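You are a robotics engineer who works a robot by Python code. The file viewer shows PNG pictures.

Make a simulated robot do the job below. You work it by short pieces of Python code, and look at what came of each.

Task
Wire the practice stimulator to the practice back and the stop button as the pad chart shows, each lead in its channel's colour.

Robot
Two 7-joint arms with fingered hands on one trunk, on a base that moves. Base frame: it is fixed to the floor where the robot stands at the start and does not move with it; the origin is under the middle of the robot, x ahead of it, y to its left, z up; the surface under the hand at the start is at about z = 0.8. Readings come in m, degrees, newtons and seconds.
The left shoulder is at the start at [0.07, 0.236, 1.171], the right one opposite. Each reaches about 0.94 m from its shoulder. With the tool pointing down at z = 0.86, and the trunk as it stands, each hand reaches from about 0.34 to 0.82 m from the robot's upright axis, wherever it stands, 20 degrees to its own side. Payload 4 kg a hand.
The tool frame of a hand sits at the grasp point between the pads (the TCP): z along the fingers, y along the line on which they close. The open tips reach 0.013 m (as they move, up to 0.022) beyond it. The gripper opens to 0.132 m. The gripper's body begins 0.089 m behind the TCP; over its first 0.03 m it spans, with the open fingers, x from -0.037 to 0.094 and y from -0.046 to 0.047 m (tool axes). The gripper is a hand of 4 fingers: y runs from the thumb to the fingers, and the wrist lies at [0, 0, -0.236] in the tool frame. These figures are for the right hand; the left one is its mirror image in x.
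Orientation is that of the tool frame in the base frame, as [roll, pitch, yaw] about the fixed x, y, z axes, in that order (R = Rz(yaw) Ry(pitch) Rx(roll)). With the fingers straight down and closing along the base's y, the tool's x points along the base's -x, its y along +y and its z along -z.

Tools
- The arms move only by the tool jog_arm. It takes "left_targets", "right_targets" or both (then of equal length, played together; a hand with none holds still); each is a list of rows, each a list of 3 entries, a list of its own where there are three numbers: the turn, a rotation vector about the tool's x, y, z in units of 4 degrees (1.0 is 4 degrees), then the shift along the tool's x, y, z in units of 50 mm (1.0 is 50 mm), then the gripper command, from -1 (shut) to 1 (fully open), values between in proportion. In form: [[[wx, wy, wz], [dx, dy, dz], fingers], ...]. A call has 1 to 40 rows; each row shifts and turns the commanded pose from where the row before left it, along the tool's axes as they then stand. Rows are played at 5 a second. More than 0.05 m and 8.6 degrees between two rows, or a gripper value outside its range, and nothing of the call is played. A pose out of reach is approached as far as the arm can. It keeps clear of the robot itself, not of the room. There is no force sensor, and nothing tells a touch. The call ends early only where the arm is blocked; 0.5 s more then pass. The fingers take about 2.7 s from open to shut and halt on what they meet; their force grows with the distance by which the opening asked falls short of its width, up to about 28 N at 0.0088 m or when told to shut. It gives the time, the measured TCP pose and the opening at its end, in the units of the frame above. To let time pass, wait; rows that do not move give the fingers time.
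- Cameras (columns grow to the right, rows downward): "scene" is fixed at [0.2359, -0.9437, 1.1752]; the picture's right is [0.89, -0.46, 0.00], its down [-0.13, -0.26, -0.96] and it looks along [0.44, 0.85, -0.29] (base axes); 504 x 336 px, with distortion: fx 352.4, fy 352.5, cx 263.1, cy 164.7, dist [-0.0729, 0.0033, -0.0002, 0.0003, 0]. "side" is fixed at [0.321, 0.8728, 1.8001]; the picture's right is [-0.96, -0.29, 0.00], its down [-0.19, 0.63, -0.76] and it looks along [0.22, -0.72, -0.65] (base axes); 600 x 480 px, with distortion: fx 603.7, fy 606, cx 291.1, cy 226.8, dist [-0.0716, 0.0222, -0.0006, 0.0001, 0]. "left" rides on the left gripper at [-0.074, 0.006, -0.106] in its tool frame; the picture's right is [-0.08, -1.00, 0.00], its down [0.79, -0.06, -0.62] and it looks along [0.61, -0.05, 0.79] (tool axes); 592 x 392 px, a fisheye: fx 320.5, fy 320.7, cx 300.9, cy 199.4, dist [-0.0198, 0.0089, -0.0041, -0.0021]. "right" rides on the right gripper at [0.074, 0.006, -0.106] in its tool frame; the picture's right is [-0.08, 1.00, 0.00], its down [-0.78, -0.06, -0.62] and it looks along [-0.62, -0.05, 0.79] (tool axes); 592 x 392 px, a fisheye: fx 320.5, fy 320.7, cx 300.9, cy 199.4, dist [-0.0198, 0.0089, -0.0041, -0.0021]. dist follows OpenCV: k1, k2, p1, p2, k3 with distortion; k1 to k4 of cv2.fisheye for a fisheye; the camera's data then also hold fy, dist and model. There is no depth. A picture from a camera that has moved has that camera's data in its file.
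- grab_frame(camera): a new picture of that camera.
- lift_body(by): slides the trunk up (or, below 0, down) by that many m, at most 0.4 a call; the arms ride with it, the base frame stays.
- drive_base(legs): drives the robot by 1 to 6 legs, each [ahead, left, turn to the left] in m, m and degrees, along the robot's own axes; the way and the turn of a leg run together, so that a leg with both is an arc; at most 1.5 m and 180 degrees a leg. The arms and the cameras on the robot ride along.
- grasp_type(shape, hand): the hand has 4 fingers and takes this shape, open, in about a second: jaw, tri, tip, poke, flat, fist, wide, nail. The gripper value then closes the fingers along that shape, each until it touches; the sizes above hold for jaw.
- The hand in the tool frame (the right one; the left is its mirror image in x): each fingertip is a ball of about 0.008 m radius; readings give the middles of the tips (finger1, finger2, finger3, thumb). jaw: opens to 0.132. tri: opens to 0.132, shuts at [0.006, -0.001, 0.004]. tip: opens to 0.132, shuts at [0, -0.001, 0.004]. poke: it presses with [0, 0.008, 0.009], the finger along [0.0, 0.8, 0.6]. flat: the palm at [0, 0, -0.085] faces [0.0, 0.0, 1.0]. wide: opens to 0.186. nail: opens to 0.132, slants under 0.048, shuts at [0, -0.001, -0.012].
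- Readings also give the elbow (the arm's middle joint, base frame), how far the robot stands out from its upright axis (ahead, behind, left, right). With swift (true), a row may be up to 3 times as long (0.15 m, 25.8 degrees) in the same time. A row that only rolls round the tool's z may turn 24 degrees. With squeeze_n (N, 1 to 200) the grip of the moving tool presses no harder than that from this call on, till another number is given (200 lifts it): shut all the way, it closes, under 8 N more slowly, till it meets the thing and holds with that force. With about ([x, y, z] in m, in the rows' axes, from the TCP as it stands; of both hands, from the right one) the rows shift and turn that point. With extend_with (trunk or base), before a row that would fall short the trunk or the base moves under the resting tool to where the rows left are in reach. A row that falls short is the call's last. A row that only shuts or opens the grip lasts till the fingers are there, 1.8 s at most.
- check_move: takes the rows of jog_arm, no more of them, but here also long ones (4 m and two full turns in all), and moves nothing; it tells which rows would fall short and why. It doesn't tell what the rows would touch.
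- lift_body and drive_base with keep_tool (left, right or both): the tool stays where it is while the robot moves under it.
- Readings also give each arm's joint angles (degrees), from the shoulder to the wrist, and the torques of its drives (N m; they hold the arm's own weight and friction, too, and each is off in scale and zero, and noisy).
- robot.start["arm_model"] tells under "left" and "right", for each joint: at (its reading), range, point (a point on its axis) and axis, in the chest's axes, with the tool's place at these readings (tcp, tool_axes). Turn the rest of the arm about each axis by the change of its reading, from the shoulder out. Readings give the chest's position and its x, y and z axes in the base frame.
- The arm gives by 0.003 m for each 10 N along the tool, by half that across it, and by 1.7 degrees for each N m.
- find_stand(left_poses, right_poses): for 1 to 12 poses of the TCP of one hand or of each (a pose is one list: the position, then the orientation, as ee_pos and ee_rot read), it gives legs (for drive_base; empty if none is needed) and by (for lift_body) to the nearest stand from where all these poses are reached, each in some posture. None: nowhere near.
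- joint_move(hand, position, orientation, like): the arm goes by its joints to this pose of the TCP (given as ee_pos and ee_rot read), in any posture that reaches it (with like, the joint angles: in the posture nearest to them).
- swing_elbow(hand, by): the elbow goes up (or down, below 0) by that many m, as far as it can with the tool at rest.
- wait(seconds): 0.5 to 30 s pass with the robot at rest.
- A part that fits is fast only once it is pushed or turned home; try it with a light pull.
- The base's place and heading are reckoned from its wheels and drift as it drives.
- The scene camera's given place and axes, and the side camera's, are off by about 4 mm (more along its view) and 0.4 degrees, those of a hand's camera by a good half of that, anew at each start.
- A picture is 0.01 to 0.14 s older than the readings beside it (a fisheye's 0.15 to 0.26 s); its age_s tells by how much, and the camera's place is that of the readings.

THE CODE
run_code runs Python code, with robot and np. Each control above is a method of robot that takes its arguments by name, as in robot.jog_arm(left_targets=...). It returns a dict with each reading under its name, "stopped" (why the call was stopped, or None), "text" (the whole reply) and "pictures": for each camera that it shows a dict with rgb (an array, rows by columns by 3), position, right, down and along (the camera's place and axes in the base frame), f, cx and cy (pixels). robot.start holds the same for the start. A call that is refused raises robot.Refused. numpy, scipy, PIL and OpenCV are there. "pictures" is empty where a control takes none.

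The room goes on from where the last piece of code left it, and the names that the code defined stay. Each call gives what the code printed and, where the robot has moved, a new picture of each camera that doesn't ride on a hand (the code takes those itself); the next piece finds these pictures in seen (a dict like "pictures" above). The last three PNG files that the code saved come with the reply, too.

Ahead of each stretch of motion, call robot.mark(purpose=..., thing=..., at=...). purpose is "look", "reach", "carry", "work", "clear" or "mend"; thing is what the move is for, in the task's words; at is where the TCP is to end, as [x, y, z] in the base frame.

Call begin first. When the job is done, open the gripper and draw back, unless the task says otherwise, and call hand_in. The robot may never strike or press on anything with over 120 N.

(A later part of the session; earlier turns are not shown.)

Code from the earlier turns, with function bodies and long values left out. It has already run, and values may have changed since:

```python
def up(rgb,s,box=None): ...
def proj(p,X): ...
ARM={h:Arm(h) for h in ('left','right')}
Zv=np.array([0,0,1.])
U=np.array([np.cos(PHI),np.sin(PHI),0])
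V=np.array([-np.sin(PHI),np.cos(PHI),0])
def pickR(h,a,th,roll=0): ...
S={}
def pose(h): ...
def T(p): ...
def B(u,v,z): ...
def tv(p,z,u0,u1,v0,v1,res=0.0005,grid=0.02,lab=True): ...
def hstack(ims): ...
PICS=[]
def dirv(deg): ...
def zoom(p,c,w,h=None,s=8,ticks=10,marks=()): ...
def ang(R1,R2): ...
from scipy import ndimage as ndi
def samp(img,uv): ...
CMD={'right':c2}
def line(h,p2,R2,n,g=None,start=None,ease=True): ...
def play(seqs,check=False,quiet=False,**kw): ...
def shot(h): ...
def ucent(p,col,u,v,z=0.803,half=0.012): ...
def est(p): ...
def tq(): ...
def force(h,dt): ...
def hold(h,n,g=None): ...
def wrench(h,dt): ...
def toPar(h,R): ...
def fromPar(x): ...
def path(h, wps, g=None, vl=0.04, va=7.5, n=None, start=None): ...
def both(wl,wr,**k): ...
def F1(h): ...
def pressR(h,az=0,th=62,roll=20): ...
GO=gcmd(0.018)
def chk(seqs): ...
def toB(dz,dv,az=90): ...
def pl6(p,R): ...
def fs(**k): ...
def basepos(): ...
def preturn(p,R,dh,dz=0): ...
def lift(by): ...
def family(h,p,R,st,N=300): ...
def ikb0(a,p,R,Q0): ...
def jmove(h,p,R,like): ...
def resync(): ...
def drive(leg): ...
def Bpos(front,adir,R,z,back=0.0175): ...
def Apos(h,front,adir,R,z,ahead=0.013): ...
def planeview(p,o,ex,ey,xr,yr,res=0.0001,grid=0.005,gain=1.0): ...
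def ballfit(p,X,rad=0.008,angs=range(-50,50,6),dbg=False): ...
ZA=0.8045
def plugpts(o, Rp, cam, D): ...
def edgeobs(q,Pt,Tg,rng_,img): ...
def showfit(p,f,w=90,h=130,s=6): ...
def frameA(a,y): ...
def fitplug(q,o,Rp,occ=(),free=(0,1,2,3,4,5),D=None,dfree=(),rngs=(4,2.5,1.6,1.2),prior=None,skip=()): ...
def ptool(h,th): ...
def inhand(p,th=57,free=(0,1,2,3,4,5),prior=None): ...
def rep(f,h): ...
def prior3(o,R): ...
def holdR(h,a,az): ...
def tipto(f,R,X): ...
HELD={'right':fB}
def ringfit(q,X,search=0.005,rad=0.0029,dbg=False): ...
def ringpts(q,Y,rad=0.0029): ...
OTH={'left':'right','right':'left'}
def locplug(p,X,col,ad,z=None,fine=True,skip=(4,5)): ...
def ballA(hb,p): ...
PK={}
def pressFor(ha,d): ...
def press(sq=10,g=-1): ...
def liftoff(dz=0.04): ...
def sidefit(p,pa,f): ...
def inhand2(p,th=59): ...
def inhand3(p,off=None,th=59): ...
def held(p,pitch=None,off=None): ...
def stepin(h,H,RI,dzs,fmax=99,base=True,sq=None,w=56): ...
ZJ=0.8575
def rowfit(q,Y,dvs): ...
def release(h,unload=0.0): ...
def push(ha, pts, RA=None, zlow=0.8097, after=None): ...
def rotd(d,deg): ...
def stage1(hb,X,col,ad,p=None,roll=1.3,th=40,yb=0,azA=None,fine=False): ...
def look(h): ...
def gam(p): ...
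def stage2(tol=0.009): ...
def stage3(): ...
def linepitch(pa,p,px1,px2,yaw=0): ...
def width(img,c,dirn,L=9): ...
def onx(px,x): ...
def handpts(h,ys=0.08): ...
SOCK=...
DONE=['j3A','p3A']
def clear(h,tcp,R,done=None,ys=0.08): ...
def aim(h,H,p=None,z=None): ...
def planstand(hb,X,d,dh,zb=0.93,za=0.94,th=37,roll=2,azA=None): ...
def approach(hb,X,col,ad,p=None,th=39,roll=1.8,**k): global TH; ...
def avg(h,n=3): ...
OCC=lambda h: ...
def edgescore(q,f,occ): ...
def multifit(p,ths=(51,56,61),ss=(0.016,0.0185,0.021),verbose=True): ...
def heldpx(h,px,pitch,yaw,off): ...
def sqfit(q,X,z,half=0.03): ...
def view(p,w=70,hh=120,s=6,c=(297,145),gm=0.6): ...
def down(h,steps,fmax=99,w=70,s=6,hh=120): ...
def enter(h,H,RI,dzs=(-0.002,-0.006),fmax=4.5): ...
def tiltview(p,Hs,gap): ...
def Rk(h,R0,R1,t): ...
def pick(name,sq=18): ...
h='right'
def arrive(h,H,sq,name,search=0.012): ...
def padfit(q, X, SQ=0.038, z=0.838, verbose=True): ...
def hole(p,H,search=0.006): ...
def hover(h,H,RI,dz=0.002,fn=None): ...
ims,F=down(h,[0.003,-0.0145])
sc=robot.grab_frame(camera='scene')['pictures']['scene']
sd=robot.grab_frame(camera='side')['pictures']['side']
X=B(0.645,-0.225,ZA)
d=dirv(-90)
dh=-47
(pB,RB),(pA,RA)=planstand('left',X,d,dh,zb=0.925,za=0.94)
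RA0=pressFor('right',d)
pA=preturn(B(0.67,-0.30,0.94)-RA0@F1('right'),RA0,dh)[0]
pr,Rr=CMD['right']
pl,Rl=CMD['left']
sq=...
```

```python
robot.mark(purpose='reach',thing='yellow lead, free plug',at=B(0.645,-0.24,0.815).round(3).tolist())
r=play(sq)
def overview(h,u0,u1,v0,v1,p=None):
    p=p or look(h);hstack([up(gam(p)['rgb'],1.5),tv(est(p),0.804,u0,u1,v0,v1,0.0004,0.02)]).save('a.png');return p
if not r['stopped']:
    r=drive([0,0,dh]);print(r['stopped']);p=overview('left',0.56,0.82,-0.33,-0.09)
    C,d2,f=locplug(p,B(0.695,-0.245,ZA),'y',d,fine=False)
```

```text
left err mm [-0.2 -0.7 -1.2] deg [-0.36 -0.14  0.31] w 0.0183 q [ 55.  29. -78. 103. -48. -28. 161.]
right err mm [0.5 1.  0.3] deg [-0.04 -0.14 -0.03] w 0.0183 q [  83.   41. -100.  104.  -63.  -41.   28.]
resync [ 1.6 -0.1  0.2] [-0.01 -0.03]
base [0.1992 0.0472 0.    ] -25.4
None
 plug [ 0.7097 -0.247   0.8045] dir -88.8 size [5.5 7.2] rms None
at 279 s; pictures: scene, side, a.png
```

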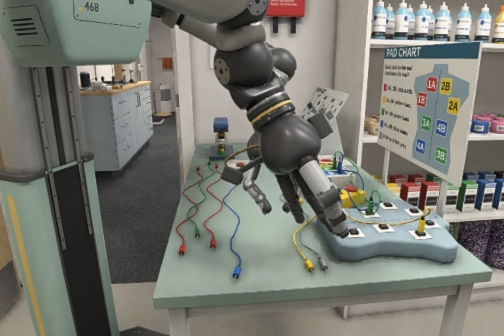

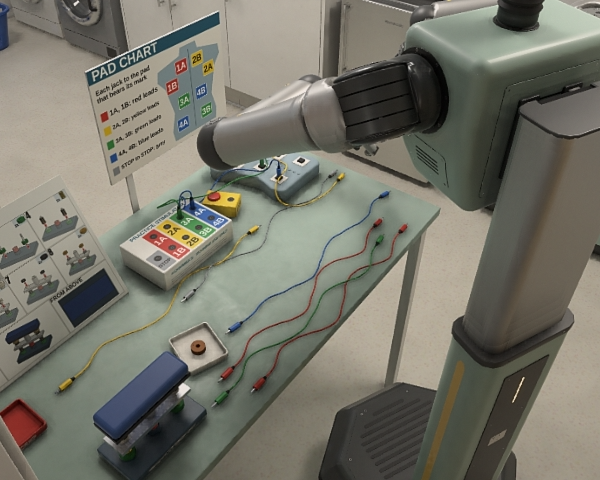

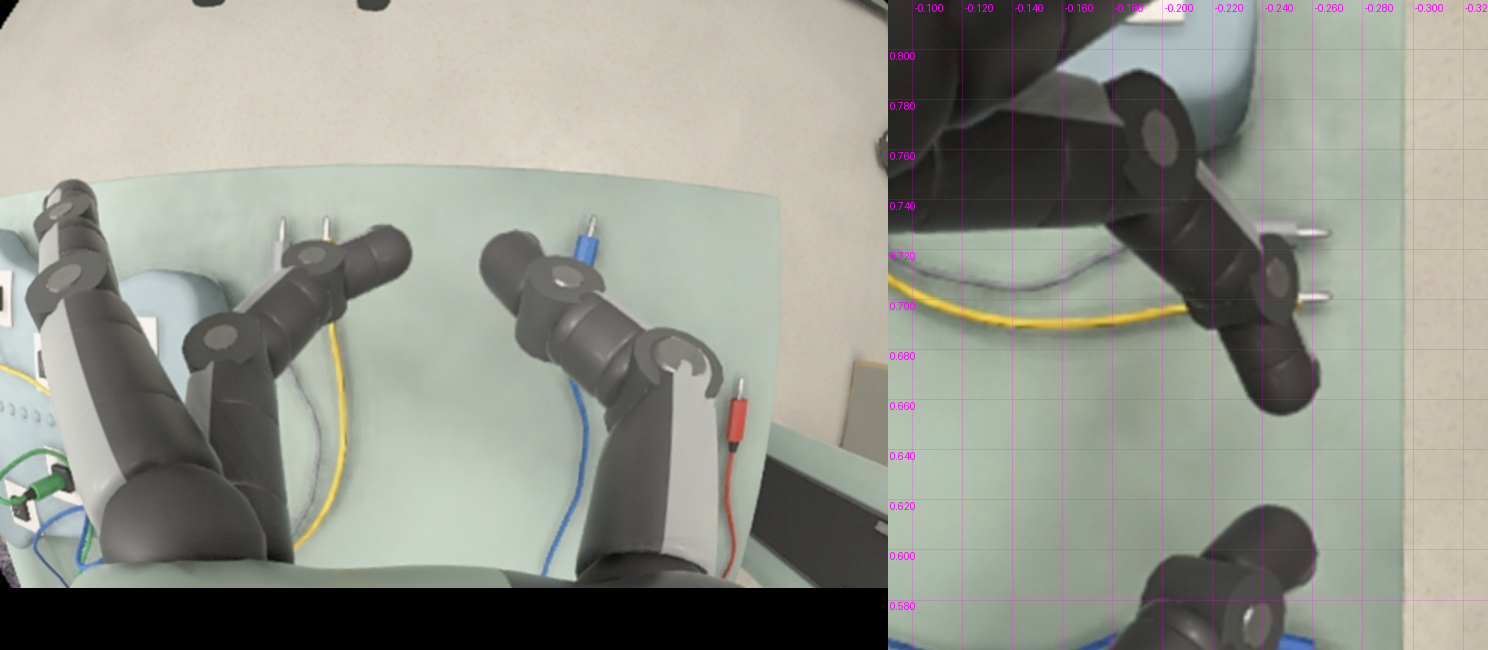

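```python
RA=pressR('right',-22)
robot.mark(purpose='work',thing='slide yellow lead plug into reach',at=(B(0.655,-0.229,0.81)-RA@F1('right')).round(3).tolist())
ok=push('right',[(0.7130,-0.2285),(0.655,-0.2275)],RA,after=B(0.645,-0.268,0.845))
p=overview('left',0.56,0.82,-0.33,-0.09);C,d2,f=locplug(p,B(0.643,-0.24,ZA),'y',d,fine=False)
```

```text
right hand would fall short: row 4, 5, 6, 7, 8, 9, 10 (row 4: the arm would meet the other arm; short by 0.02 m and 3.0 degrees; another posture of the arm reaches the last pose; with extend_with the robot looks for a place from which the rows are in reach)
 plug [ 0.6536 -0.228   0.8045] dir -89.0 size [6.7 9.3] rms None
at 279 s; pictures: scene, side, a.png
```

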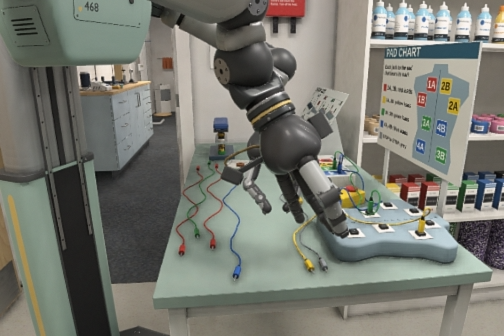

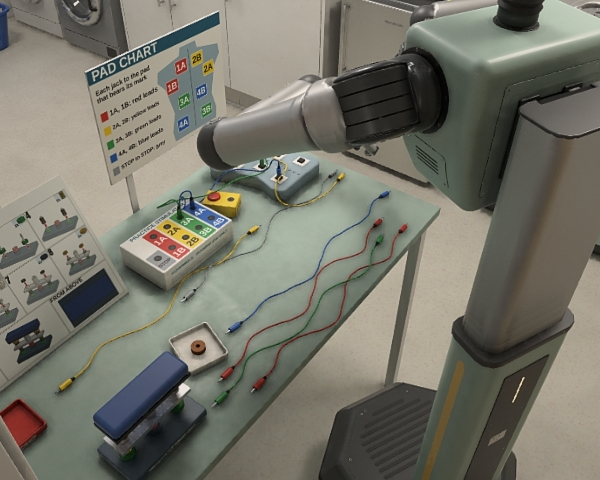

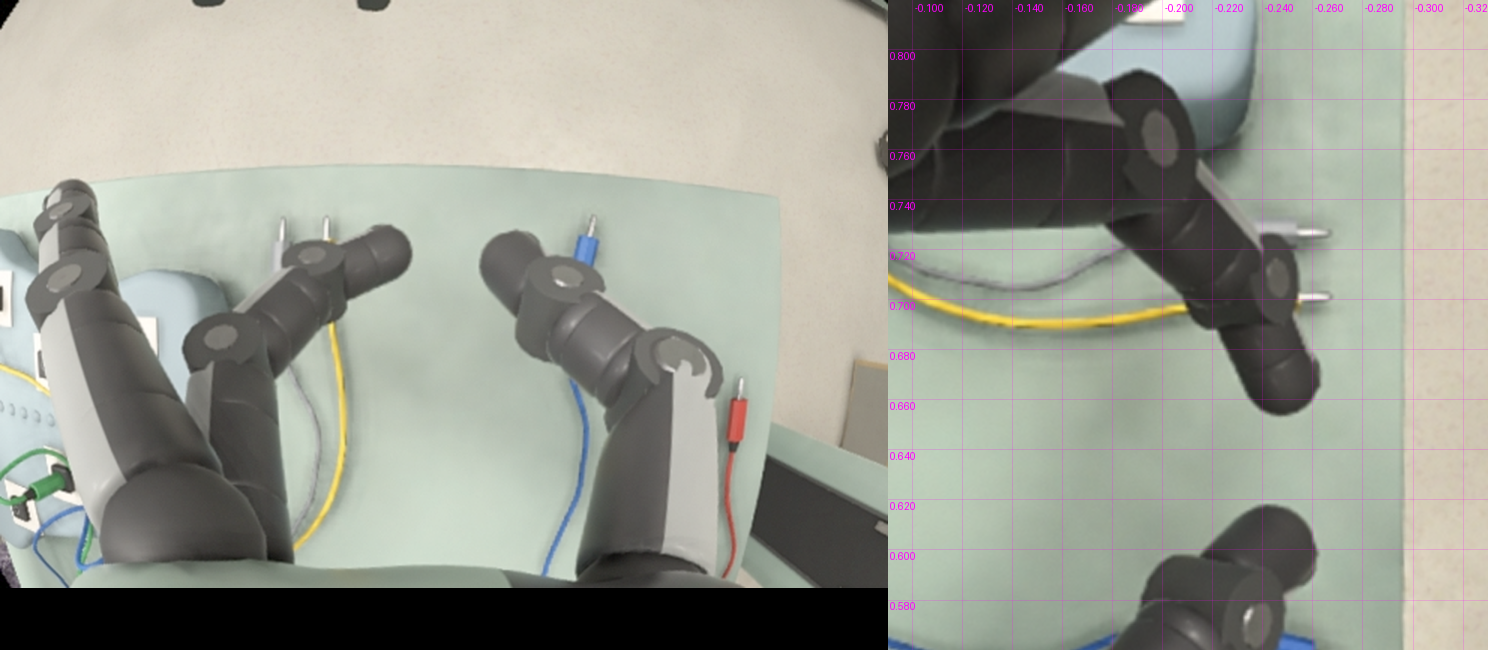

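```python
def push(ha,pts,RA=None,zlow=0.8097,after=None,other=None,RAafter=None,test=False):
    RA=CMD[ha][1] if RA is None else RA;o=RA@F1(ha);hb=OTH[ha]
    s=path(ha,[(B(*pts[0],0.845)-o,RA),(B(*pts[0],0.826)-o,RA)],vl=0.03);n0=len(s)
    s+=line(ha,B(*pts[0],zlow)-o,RA,3,start=s[-1])
    s+=path(ha,[(B(*p,zlow)-o,RA) for p in pts[1:]],vl=0.012,start=s[-1])
    d=B(*pts[-1],0)-B(*pts[-2],0);d/=np.linalg.norm(d)
    s+=line(ha,B(*pts[-1],0.83)-d*0.004-o,RA,2,start=s[-1])
    if after is not None:
        R2=RA if RAafter is None else RAafter;s+=path(ha,[(after-R2@F1(ha),R2)],vl=0.03,start=s[-1])
    sq={ha:s}
    if other is not None: sq[hb]=path(hb,[other],vl=0.035)
    t=chk(sq)
    if not t.startswith('every') or test: print(len(s),t);return False
    r=play(sq);return not r['stopped']
RB=pickR('left',d,39,1.8);pb=Bpos(B(0.640,-0.17,ZA),d,RB,0.905,0.018)
ok=push('right',[(0.7130,-0.2285),(0.655,-0.2275)],RA,after=B(0.645,-0.268,0.845),other=(pb,RB),RAafter=pressR('right',-5))
if ok: p=overview('left',0.56,0.82,-0.33,-0.09);C,d2,f=locplug(p,B(0.643,-0.24,ZA),'y',d,fine=False)
```

```text
right err mm [ 0.6 -0.7  1.1] deg [-0.1  -0.11  0.05] w 0.0183 q [  80.   31. -115.   99.  -52.  -46.   37.]
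left err mm [ 1.4 -1.5 -0.5] deg [-0.21  0.16  0.35] w 0.0183 q [ 48.  43. -78. 112. -39. -27. 154.]
 plug [ 0.6416 -0.2497  0.8045] dir -111.8 size [12.4 27.2] rms None
at 285 s; pictures: scene, side, a.png
```

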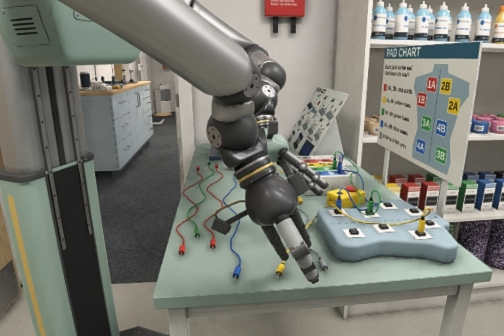

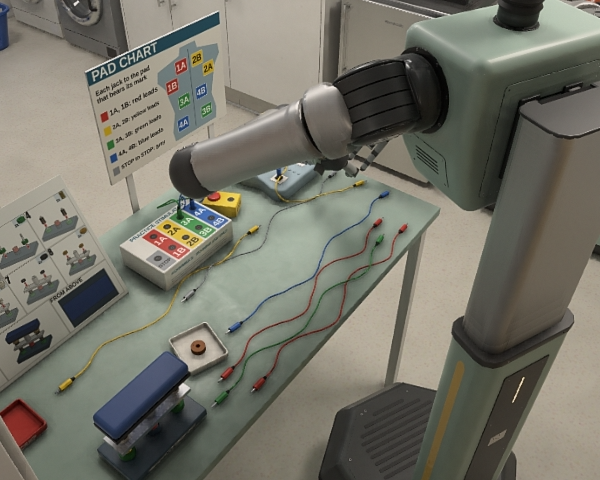

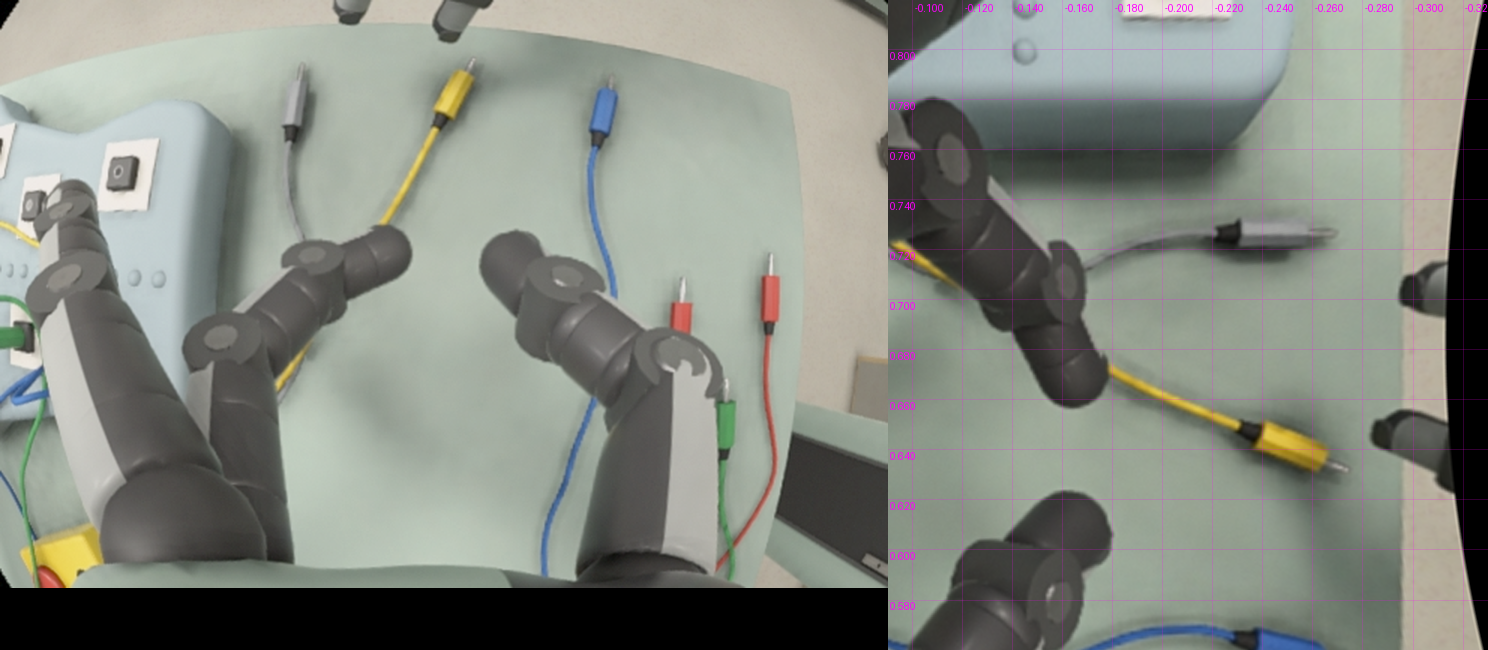

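```python
robot.mark(purpose='reach',thing='yellow lead, free plug',at=(C+[0,0,0.01]).round(3).tolist())
print(approach('left',C,'y',d2,p))
```

```text
plug [ 0.6415 -0.25    0.8045] dir -111.0 size [12.4 27.8] rms None
 plug [ 0.6417 -0.2477  0.8045] dir -112.2 size [11.9 27.6] rms 0.59
 ball off mm [-0.8 -0. ]
 F [-0.3  2.   5.6] dz [np.float64(0.0), np.float64(0.6)]
 plug [ 0.6417 -0.2474  0.8045] dir -111.8 size [11.8 27. ] rms 0.41
 ball off mm [-1.1  0.7]
 corr B [-0.1  0.3 -0. ] A [ 0.4 -0.4  0. ]
True
at 288 s; pictures: scene, side, a.png
```

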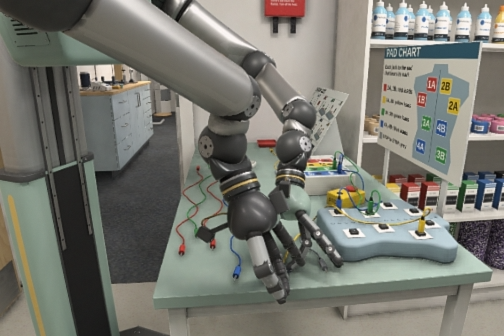

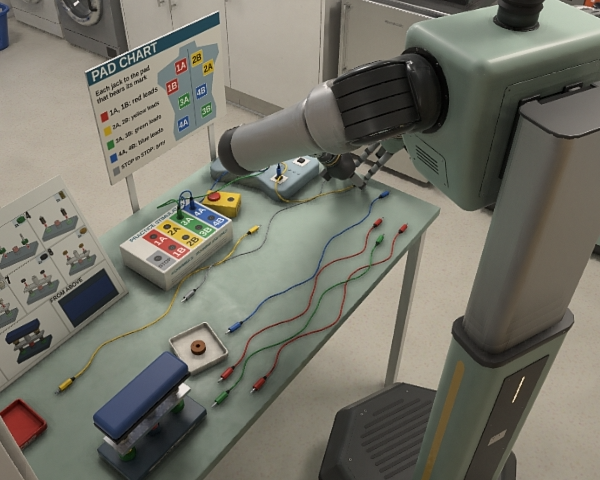

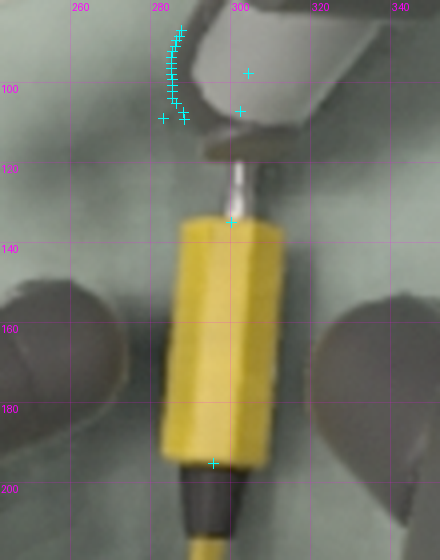

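```python
pick('yellow lead plug')
```

```text
right err mm [-1.6 -0.3  1.2] deg [ 0.02 -0.08 -0.14] w 0.0183 q [  73.   28. -111.   96.  -66.  -52.   59.]
left err mm [ 1.2 -0.9  0.1] deg [-0.44 -0.04  0.43] w 0.0076 q [ 52.  22. -84.  76. -40.  -5. 130.]
[[-0.0227, 0.091, -0.002], [-0.0002, 0.0113, 0.0056], [0.0234, 0.0905, -0.0026], [0.0001, -0.012, 0.0026]]
 s 19.3 off -0.9
pitch 63.5 yaw -4.4 pinch in plug frame mm [-16.6  -0.4  -2.2] tip [-15.6  -1.8  30.9] rms 0.2 sd [0.5 0.1 0.6 0.8 0.8 0.2]
right err mm [ 2.2  1.  -0.2] deg [ 0.02 -0.08 -0.14] w 0.0183 q [  85.   27. -115.  104.  -76.  -44.   72.]
left err mm [2.1 0.1 0.2] deg [-0.44 -0.04  0.43] w 0.0077 q [ 55.  25. -83.  82. -43.  -7. 134.]
[[-0.0231, 0.077, 0.0037], [-0.0002, 0.0113, 0.0056], [0.0225, 0.077, 0.0039], [-0.0003, -0.0124, 0.0039]]
pitch 56.6 yaw -3.3 pinch in plug frame mm [-18.1  -0.1   0.6] tip [-17.1  -1.9  31.6] rms 0.25 sd [0.4 0.1 0.6 0.7 0.8 0.2]
pitch 61.0 yaw -3.7 pinch in plug frame mm [-16.6  -0.1   2.5] tip [-12.6  -2.   32.4] rms 0.42 sd [0.2 0.3 1.4 1.2]
tipc [-0.0159 -0.0018  0.0302]
0.793 pitch 56.7 yaw -3.3 pinch in plug frame mm [-18.1  -0.1   0.6] tip [-17.1  -1.9  31.6] rms 0.2 sd [0.4 0.1 0.6 0.7 0.8 0.2]
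0.792 pitch 56.7 yaw -3.3 pinch in plug frame mm [-18.1  -0.1   0.6] tip [-17.1  -1.9  31.6] rms 0.25 sd [0.4 0.1 0.6 0.7 0.8 0.2]
0.636 pitch 61.6 yaw -3.3 pinch in plug frame mm [-17.9   0.   -0.6] tip [-15.7  -1.8  32.2] rms 0.25 sd [0.5 0.1 0.6 0.8 0.8 0.2]
0.518 pitch 47.6 yaw -3.2 pinch in plug frame mm [-19.3   0.3  -3.9] tip [-25.3  -1.8  26.4] rms 0.34 sd [0.3 0.1 0.7 1.1 0.9 0.3]
at 293 s; pictures: scene, side, a.png, b.png
```

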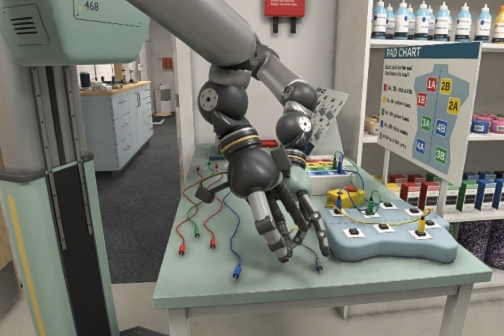

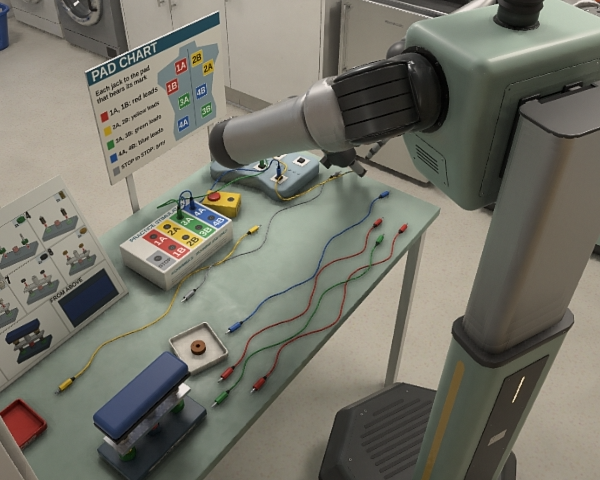

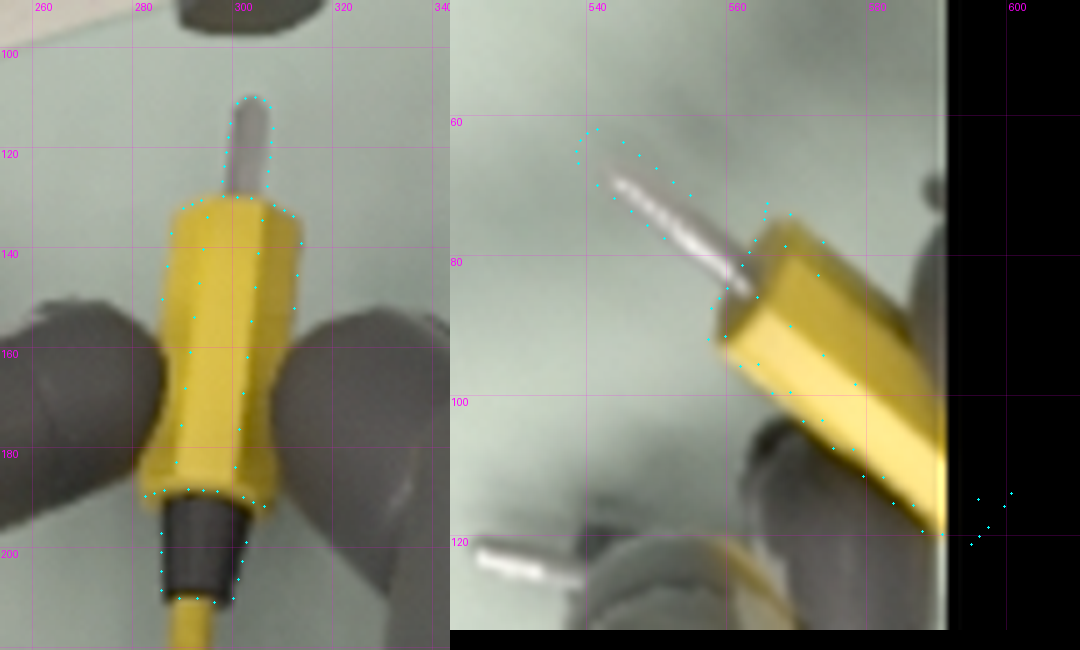

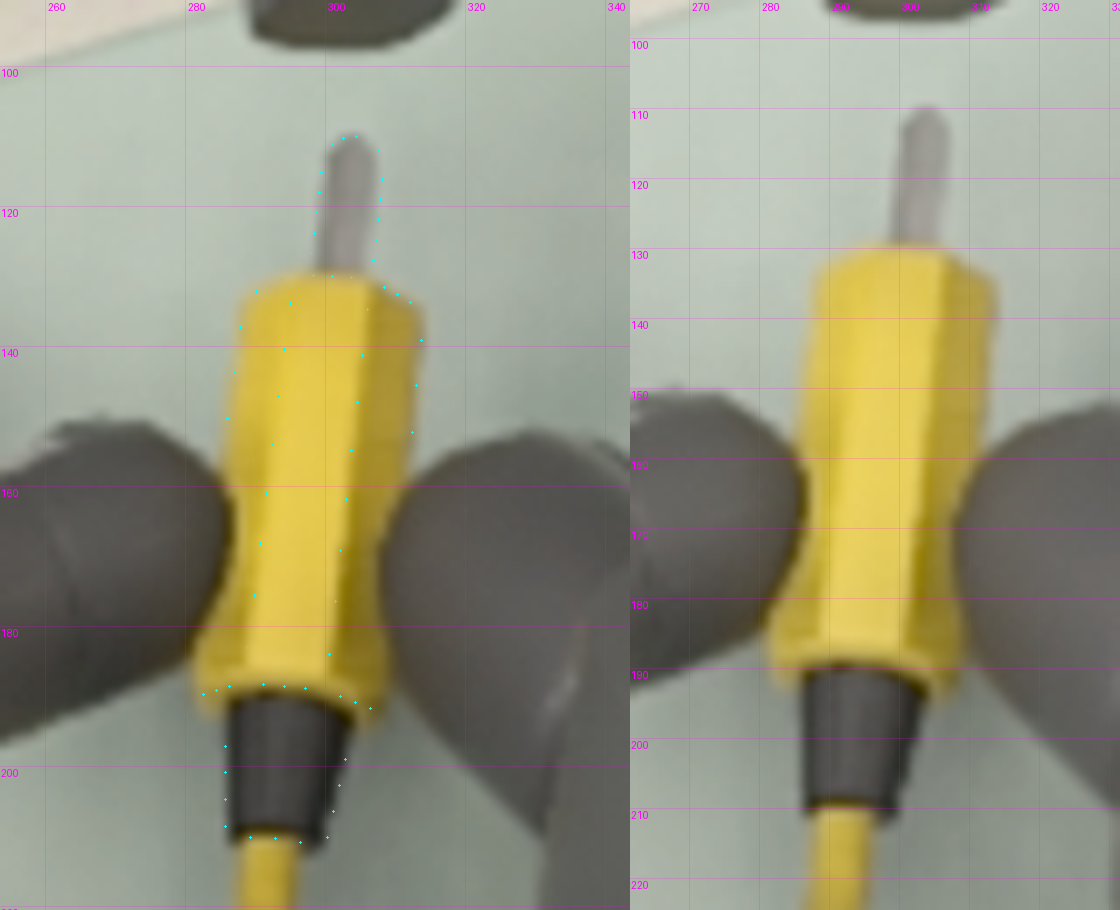

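```python
h='left';f=heldpx(h,(303.6,113.5),58,-3.3,-0.0012);HELD[h]=f
H=B(*SOCK['j2A'])
for az in(-30,-20,-10,0,10,20):
    R=holdR(h,f['a'],az);print(az,clear(h,tipto(f,R,H-[0,0,0.014]),R))
```

```text
tipc [-15.6  -1.6  31.7]
-30 thumb 10(top) | f2 11(top) | spare_lo 5(top) | spare_hi 15(j4A) | cam 52(top)
-20 thumb 10(top) | f2 11(top) | spare_lo 5(top) | spare_hi 2(j4A) | cam 122(j3A)
-10 thumb 10(top) | f2 8(j3A) | spare_lo 5(top) | spare_hi -1(j4A) | cam 116(j3A)
0 thumb 10(top) | f2 4(j3A) | spare_lo 5(top) | spare_hi 8(j4A) | cam 109(j3A)
10 thumb 10(top) | f2 1(j3A) | spare_lo -4(j4A) | spare_hi 19(j4A) | cam 102(j3A)
20 thumb 10(top) | f2 0(j3A) | spare_lo -7(j4A) | spare_hi 29(top) | cam 52(top)
at 293 s; pictures: none, as the robot has not moved
```

```python
AZ=-27;RI=holdR(h,f['a'],AZ);p0,R0=CMD[h];tg=tipto(f,RI,H+[0,0,0.03])
wps=[(B(0.68,-0.21,0.99),Rk(h,R0,RI,0.15)),(B(0.78,-0.15,1.14),Rk(h,R0,RI,0.5)),(B(0.89,-0.04,1.20),Rk(h,R0,RI,0.85)),(B(0.905,0.12,1.15),RI),(tg+B(0.012,-0.015,0.07),RI),(tg,RI)]
sq={h:path(h,wps,vl=0.045)};t=chk(sq);print(len(sq[h]),t,max(np.linalg.norm(s[0]+[0,0,0.012]-B(0.938,-0.21,0.881)) for s in sq[h]))
if t.startswith('every'): p,Y=arrive(h,H,sq,'yellow lead plug to jack 2A')
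```

```text
25 every row is in reach 0.4537984268058141
left err mm [ 2.  -1.  -0.3] deg [-0.29  0.47 -0.17] w 0.0073 q [  78.   83. -109.  105.  -27.  -14.   12.]
ring [0.8842 0.2347 0.8575] 0.92
at 299 s; pictures: scene, side, a.png, b.png
```

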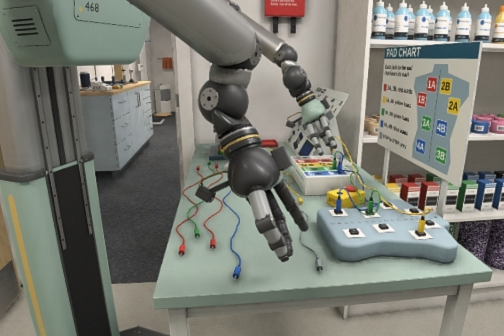

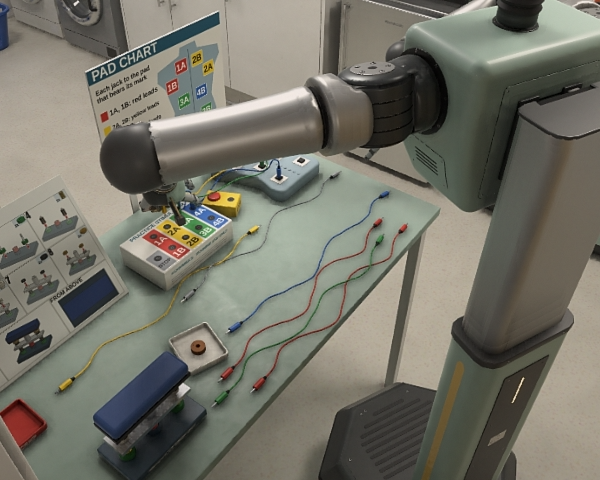

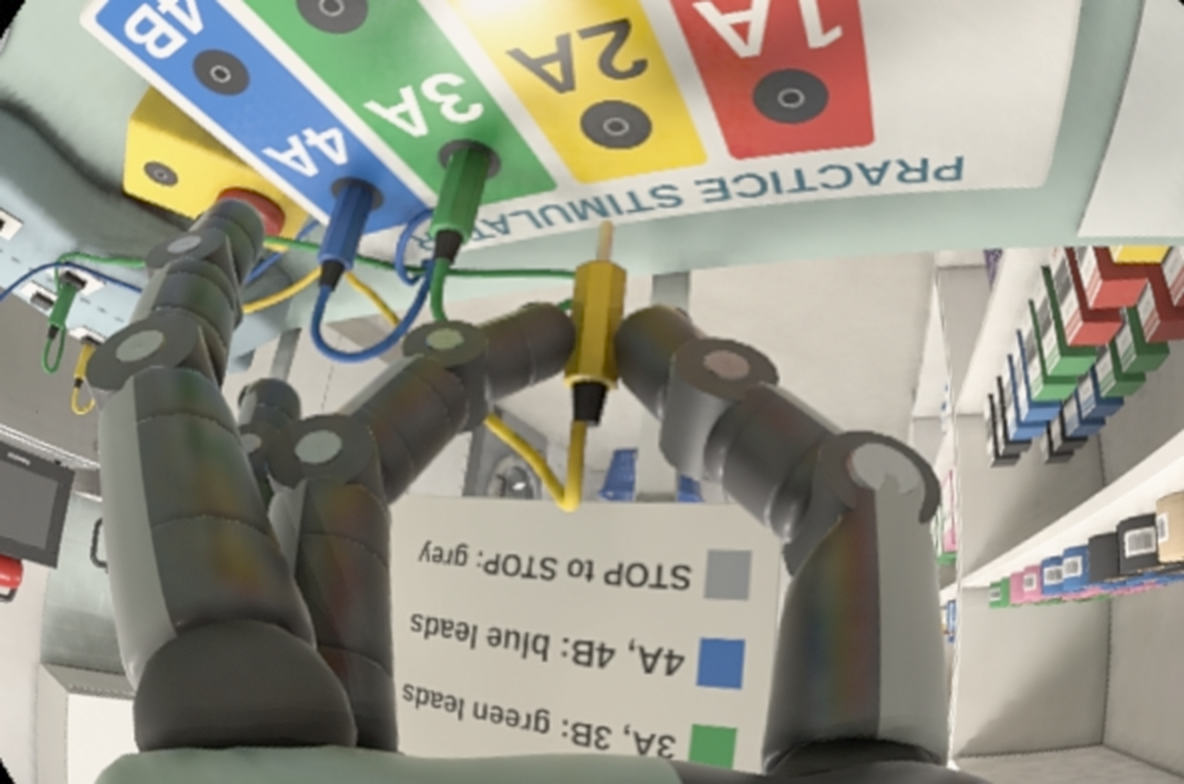

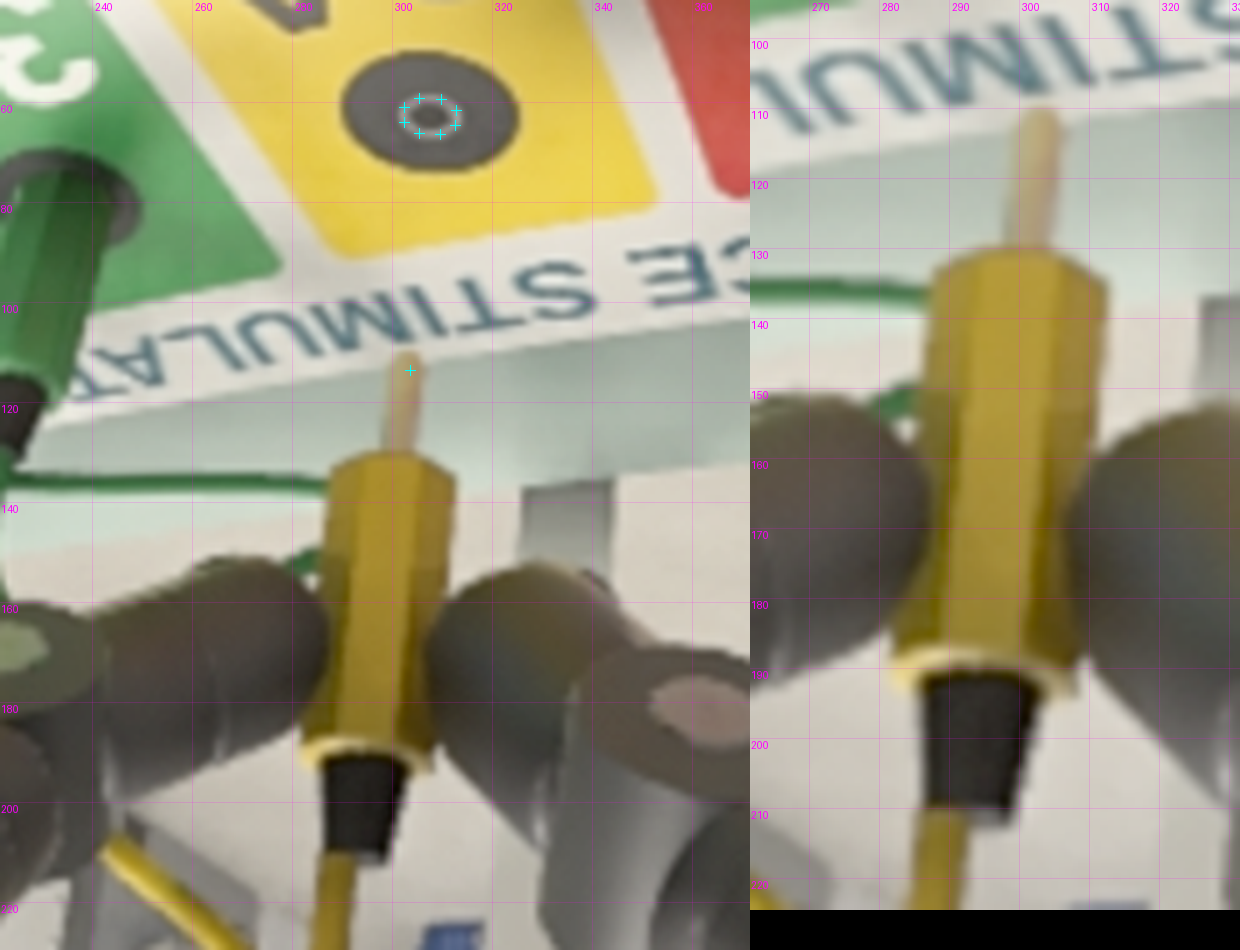

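```python
def discfit(q,Y,r0=0.009):
    w=Y-q['position'];w[2]=0;w/=np.linalg.norm(w);l=np.cross(Zv,w);img=q['rgb'].astype(float);t=np.arange(r0-0.0025,r0+0.0025,0.00005);o=[]
    for sg in(1,-1):
        rs=[]
        for a in np.radians(np.arange(-35,36,5)):
            dv=sg*l*np.cos(a)+w*np.sin(a);pr=samp(img,proj(q,Y+t[:,None]*dv));g=np.linalg.norm(ndi.gaussian_filter1d(pr,8,axis=0,order=1,mode='nearest'),axis=1);rs.append(t[g.argmax()])
        o.append(np.median(rs))
    return sum(o),l*(o[0]-o[1])/2
q=est(p);Y1,c=ringfit(q,Y+V*0.045,0.005);Y3,c3=ringfit(q,Y-V*0.09-U*0.063,0.006);print(np.linalg.norm(Y1-Y),c,T(Y3-Y),c3,discfit(q,Y),discfit(q,Y1))
last=None
for pp in PICS:
    if pp['h']=='left' and pp.get('cmd') is not None and abs(T(pp['cmd'][0])[0]-0.882)<0.01 and abs(T(pp['cmd'][0])[1]-0.145)<0.01 and pp['cmd'][0][2]>0.885:
        key=(tuple(pp['cmd'][0].round(5)),pp['age_s'])
        if key==last: continue
        last=key;q_=est(pp);a,c=ringfit(q_,B(0.884,0.145,ZJ),0.007);b,c2=ringfit(q_,a+V*0.09,0.005);dd=discfit(q_,a)[0]
        print(round(pp['cmd'][0][2],4),T(a),round(c,2),round(c2,2),'spacing',round(np.linalg.norm(b-a)*500,2),'disc',round(dd*1000,2),'true disc',round(dd*90/np.linalg.norm(b-a),2))
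```

```text
0.045307063466969485 0.8871646523475647 [-0.0649 -0.0897  0.    ] 0.8898984789848328 (np.float64(0.018549999999999962), array([-0., -0.,  0.])) (np.float64(0.018649999999999965), array([-0., -0.,  0.]))
0.9441 [0.8814 0.1431 0.8575] 0.87 0.85 spacing 44.0 disc 18.0 true disc 18.41
0.9012 [0.884  0.1449 0.8575] 0.83 0.83 spacing 44.45 disc 18.4 true disc 18.63
0.8961 [0.8822 0.1463 0.8575] 0.77 0.8 spacing 43.7 disc 17.95 true disc 18.48
0.8921 [0.8825 0.145  0.8575] 0.5 0.83 spacing 43.95 disc 18.15 true disc 18.58
0.8901 [0.8827 0.1449 0.8575] 0.41 0.81 spacing 44.15 disc 18.3 true disc 18.65
0.8881 [0.8831 0.1455 0.8575] 0.26 0.85 spacing 44.4 disc 17.45 true disc 17.69
0.8861 [0.8887 0.1377 0.8575] 0.25 0.24 spacing 46.55 disc 19.9 true disc 19.24
0.8871 [0.8913 0.1452 0.8575] 0.17 0.87 spacing 46.85 disc 19.7 true disc 18.92
0.8896 [0.887  0.1443 0.8575] 0.47 0.9 spacing 46.2 disc 19.05 true disc 18.55
0.8866 [0.8852 0.145  0.8575] 0.53 0.86 spacing 45.5 disc 18.6 true disc 18.4
0.9097 [0.8803 0.1457 0.8575] 0.84 0.85 spacing 44.45 disc 18.1 true disc 18.32
0.8907 [0.8843 0.1455 0.8575] 0.64 0.85 spacing 45.2 disc 18.35 true disc 18.27
0.8867 [0.8835 0.1457 0.8575] 0.36 0.83 spacing 44.7 disc 18.15 true disc 18.27
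at 299 s; pictures: none, as the robot has not moved
```

```python
def jhole(p,H,search=0.006,D=0.01845):
    q=est(p);Y,c=ringfit(q,H,search);dd=discfit(q,Y)[0];ks=[D/dd]
    for dv in(0.045,-0.045,0.09,-0.09):
        uv=proj(q,Y+V*dv)
        if not(10<uv[0]<580 and 12<uv[1]<380): continue
        b,c2=ringfit(q,Y+V*dv,0.003)
        if c2>0.75: ks.append(abs(dv)/np.linalg.norm(b-Y))
    k=np.mean(ks);cam=q['position'];Yk=cam+(Y-cam)*k;print(' ring',T(Y),round(c,2),'k',np.round(ks,3),'->',T(Yk));return Yk
f=heldpx(h,(303.1,113.7),58,-3.6,-0.0012);HELD[h]=f
H=jhole(p,Y);robot.mark(purpose='work',thing='yellow lead plug into jack 2A',at=tipto(f,RI,H+[0,0,-0.014]).round(3).tolist())
H,im=hover(h,H,RI,0.003,jhole);im.save('a.png')
```

```text
tipc [-15.5  -1.4  31.6]
 ring [0.8842 0.2347 0.8575] 0.92 k [0.995 0.993] -> [0.8835 0.235  0.8582]
 ring [0.8793 0.2382 0.8582] 0.78 k [1.045 1.037] -> [0.8837 0.2361 0.8545]
 tip [0.8835 0.235  0.8612] hole-tip mm [ 0.1  1.1 -6.8] err [ 1.9 -1.6 -0.5]
at 300 s; pictures: scene, side, a.png
```

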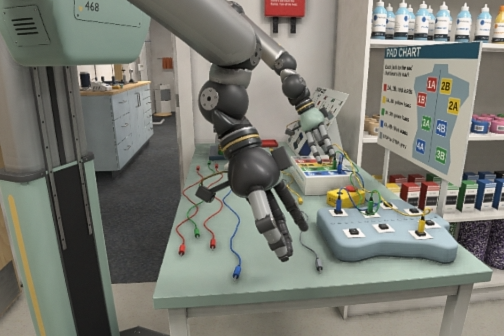

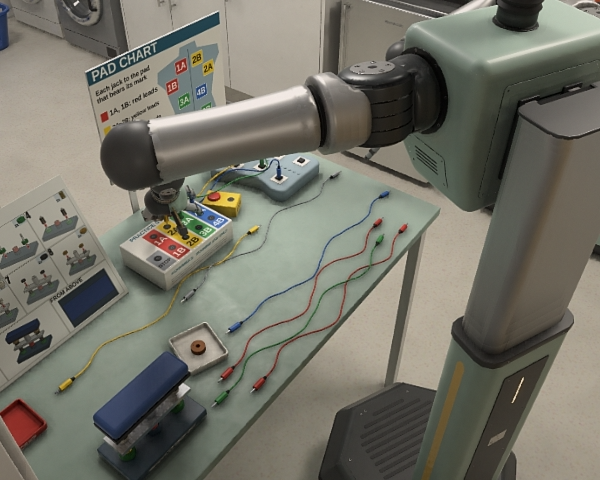

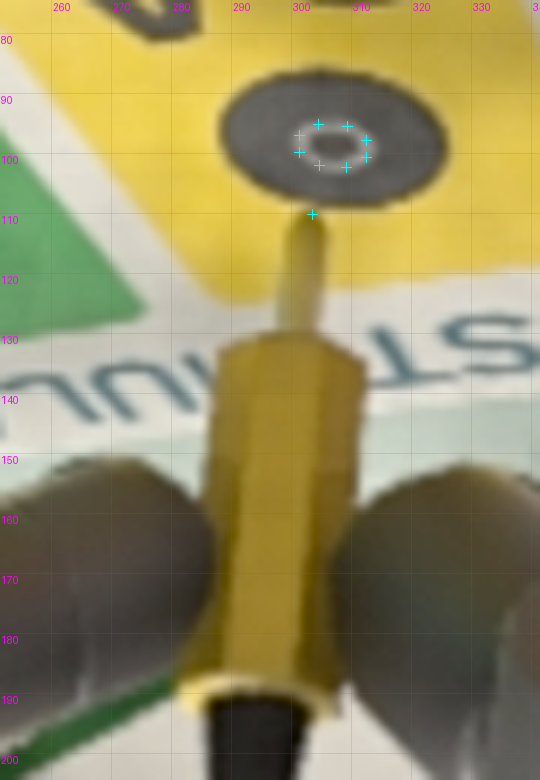

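```python
NH=2
def down(h,steps,fmax=99,w=70,s=6,hh=120):
    ims=[]
    for d in steps:
        tg=CMD[h][0]+(np.array([0,0,-d]) if np.isscalar(d) else d);n=max(1,int(np.ceil(np.linalg.norm(tg-CMD[h][0])/0.004)))
        sq=line(h,tg,CMD[h][1],n,ease=False);r=play({h:sq+sq[-1:]},quiet=True);F=force(h,tq()[h]-PK['tb']);p=look(h)
        print(np.round(d,4),F,(T(pose(h)[0]-CMD[h][0])*1000).round(1),S[h+'_grip_width']);ims.append(view(p,w,hh,s))
        if F[2]>fmax: break
    return ims,F
def enter(h,H,RI,dzs=(-0.004,),fmax=4.5):
    f=HELD[h];ims=[]
    for k,dz in enumerate(dzs):
        sq=[];st=CMD[h]
        if k==0:   # finish the sideways shift above the rim
            t0=tipto(f,RI,H+[0,0,0.0015]);sq=line(h,t0,RI,max(1,int(np.ceil(max(np.linalg.norm(t0-st[0])/0.003,ang(RI,st[1])/2)))),ease=False);st=sq[-1]
        tg=tipto(f,RI,H+[0,0,dz]);sq+=line(h,tg,RI,max(1,int(np.ceil(np.linalg.norm(tg-st[0])/0.003))),ease=False,start=st)
        r=play({h:sq+sq[-1:]*NH},quiet=True);F=force(h,tq()[h]-PK['tb']);p=look(h);print(dz,F,(T(pose(h)[0]-CMD[h][0])*1000).round(1),S[h+'_grip_width'])
        ims.append(view(p))
        if F[2]>fmax: break
    return ims,F
def hover(h,H,RI,dz=0.002,fn=None):
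    f=HELD[h];tg=tipto(f,RI,H+[0,0,dz]);n=max(2,int(np.ceil(np.linalg.norm(tg-CMD[h][0])/0.012))+1)
    sq=line(h,tg,RI,n);r=play({h:sq+sq[-1:]*NH},quiet=True);PK['tb']=tq()[h];p=avg(h,2);Yk=(fn or hole)(p,H);q=est(p)
    tip=p['cmd'][0]+p['cmd'][1]@f['tipc']-Zv*0.002;print(' tip',T(tip),'hole-tip mm',(T(Yk-tip)*1000).round(1),'err',(T(pose(h)[0]-CMD[h][0])*1000).round(1))
    return Yk,zoom(gam(p),(297,140),90,130,6,10,marks=ringpts(q,Yk)+[proj(q,tip)])
H[2]=0.8565
ims,F=enter(h,H,RI,(-0.0035,));hstack(ims).save('a.png')
```

```text
-0.0035 [0.2 0.7 2.4] [ 2.  -0.4  1.9] 0.0073
at 301 s; pictures: scene, side, a.png
```

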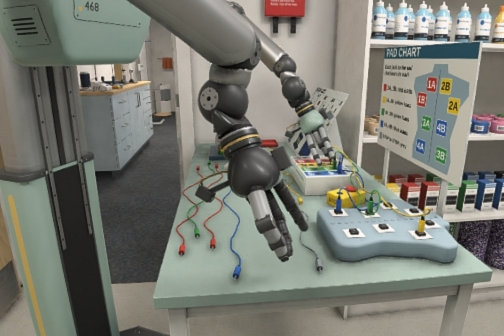

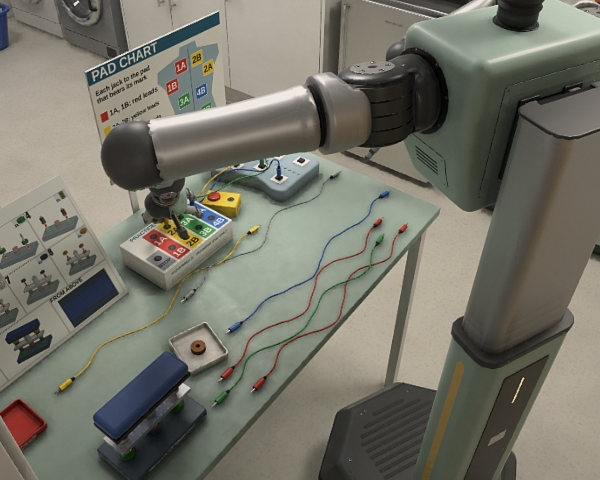

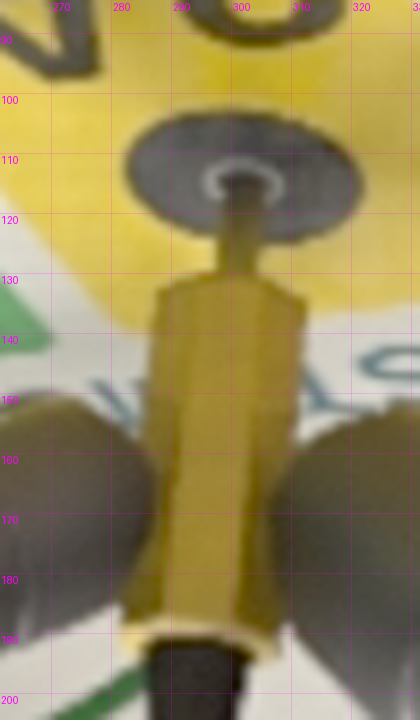

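```python
ims,F=down(h,[0.013,0.004,0.002],fmax=15);hstack(ims).save('a.png')
```

```text
0.013 [ 0.3 -0.2  7.6] [2.9 0.2 4.4] 0.0077
0.004 [-2.6  0.7 14.3] [ 2.5 -0.2  6.6] 0.0076
0.002 [-0.7  2.3 15.5] [ 2.4 -0.5  8.2] 0.0079
at 304 s; pictures: scene, side, a.png
```

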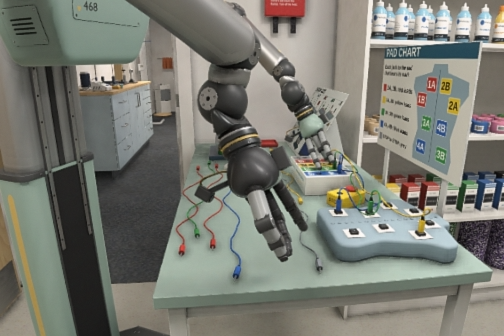

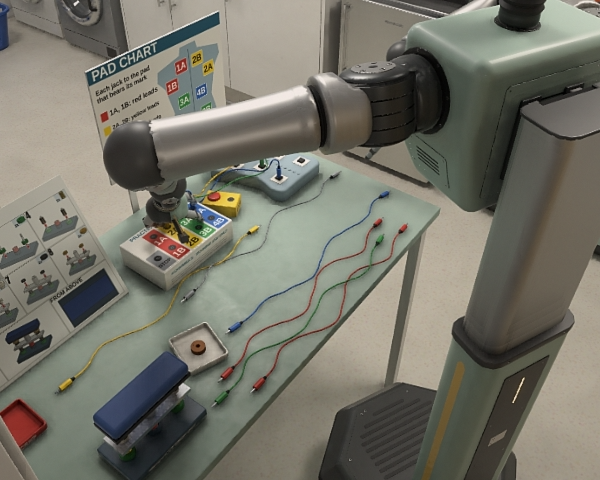

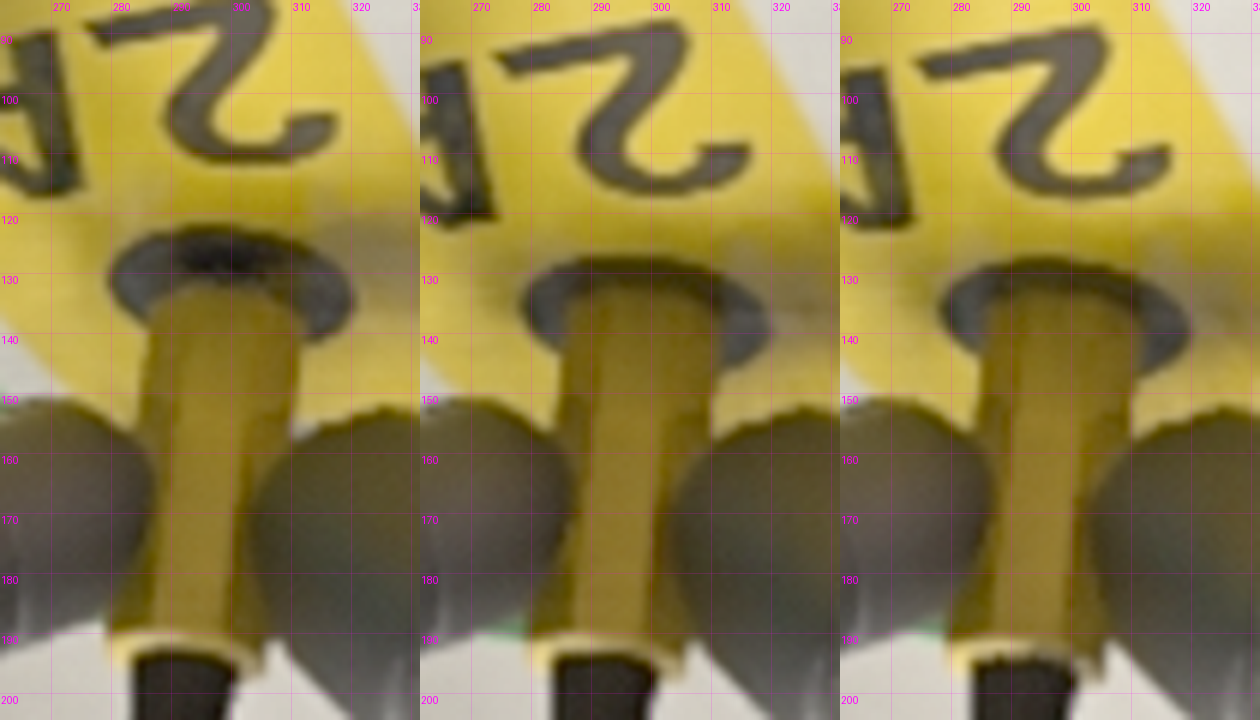

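```python
def finish(h,key,name,up_=0.012):
    ims,F=down(h,[-up_])
    if F[2]<-3:
        PK['name']=name;p=release(h,-0.002);ims.append(zoom(gam(p),(299,110),300,200,4,20));DONE.append(key)
    hstack(ims).save('a.png')
    sc=robot.grab_frame(camera='scene')['pictures']['scene'];sd=robot.grab_frame(camera='side')['pictures']['side']
    hstack([zoom(gam(sc),(370,205),180,130,5,20),zoom(gam(sd),(225,200),200,150,5,20)]).save('b.png')
finish(h,'j2A','yellow lead plug in jack 2A')
```

```text
-0.012 [-1.8  0.2 -4.6] [ 1.  -1.  -0.8] 0.0073
at 308 s; pictures: scene, side, a.png, b.png
```

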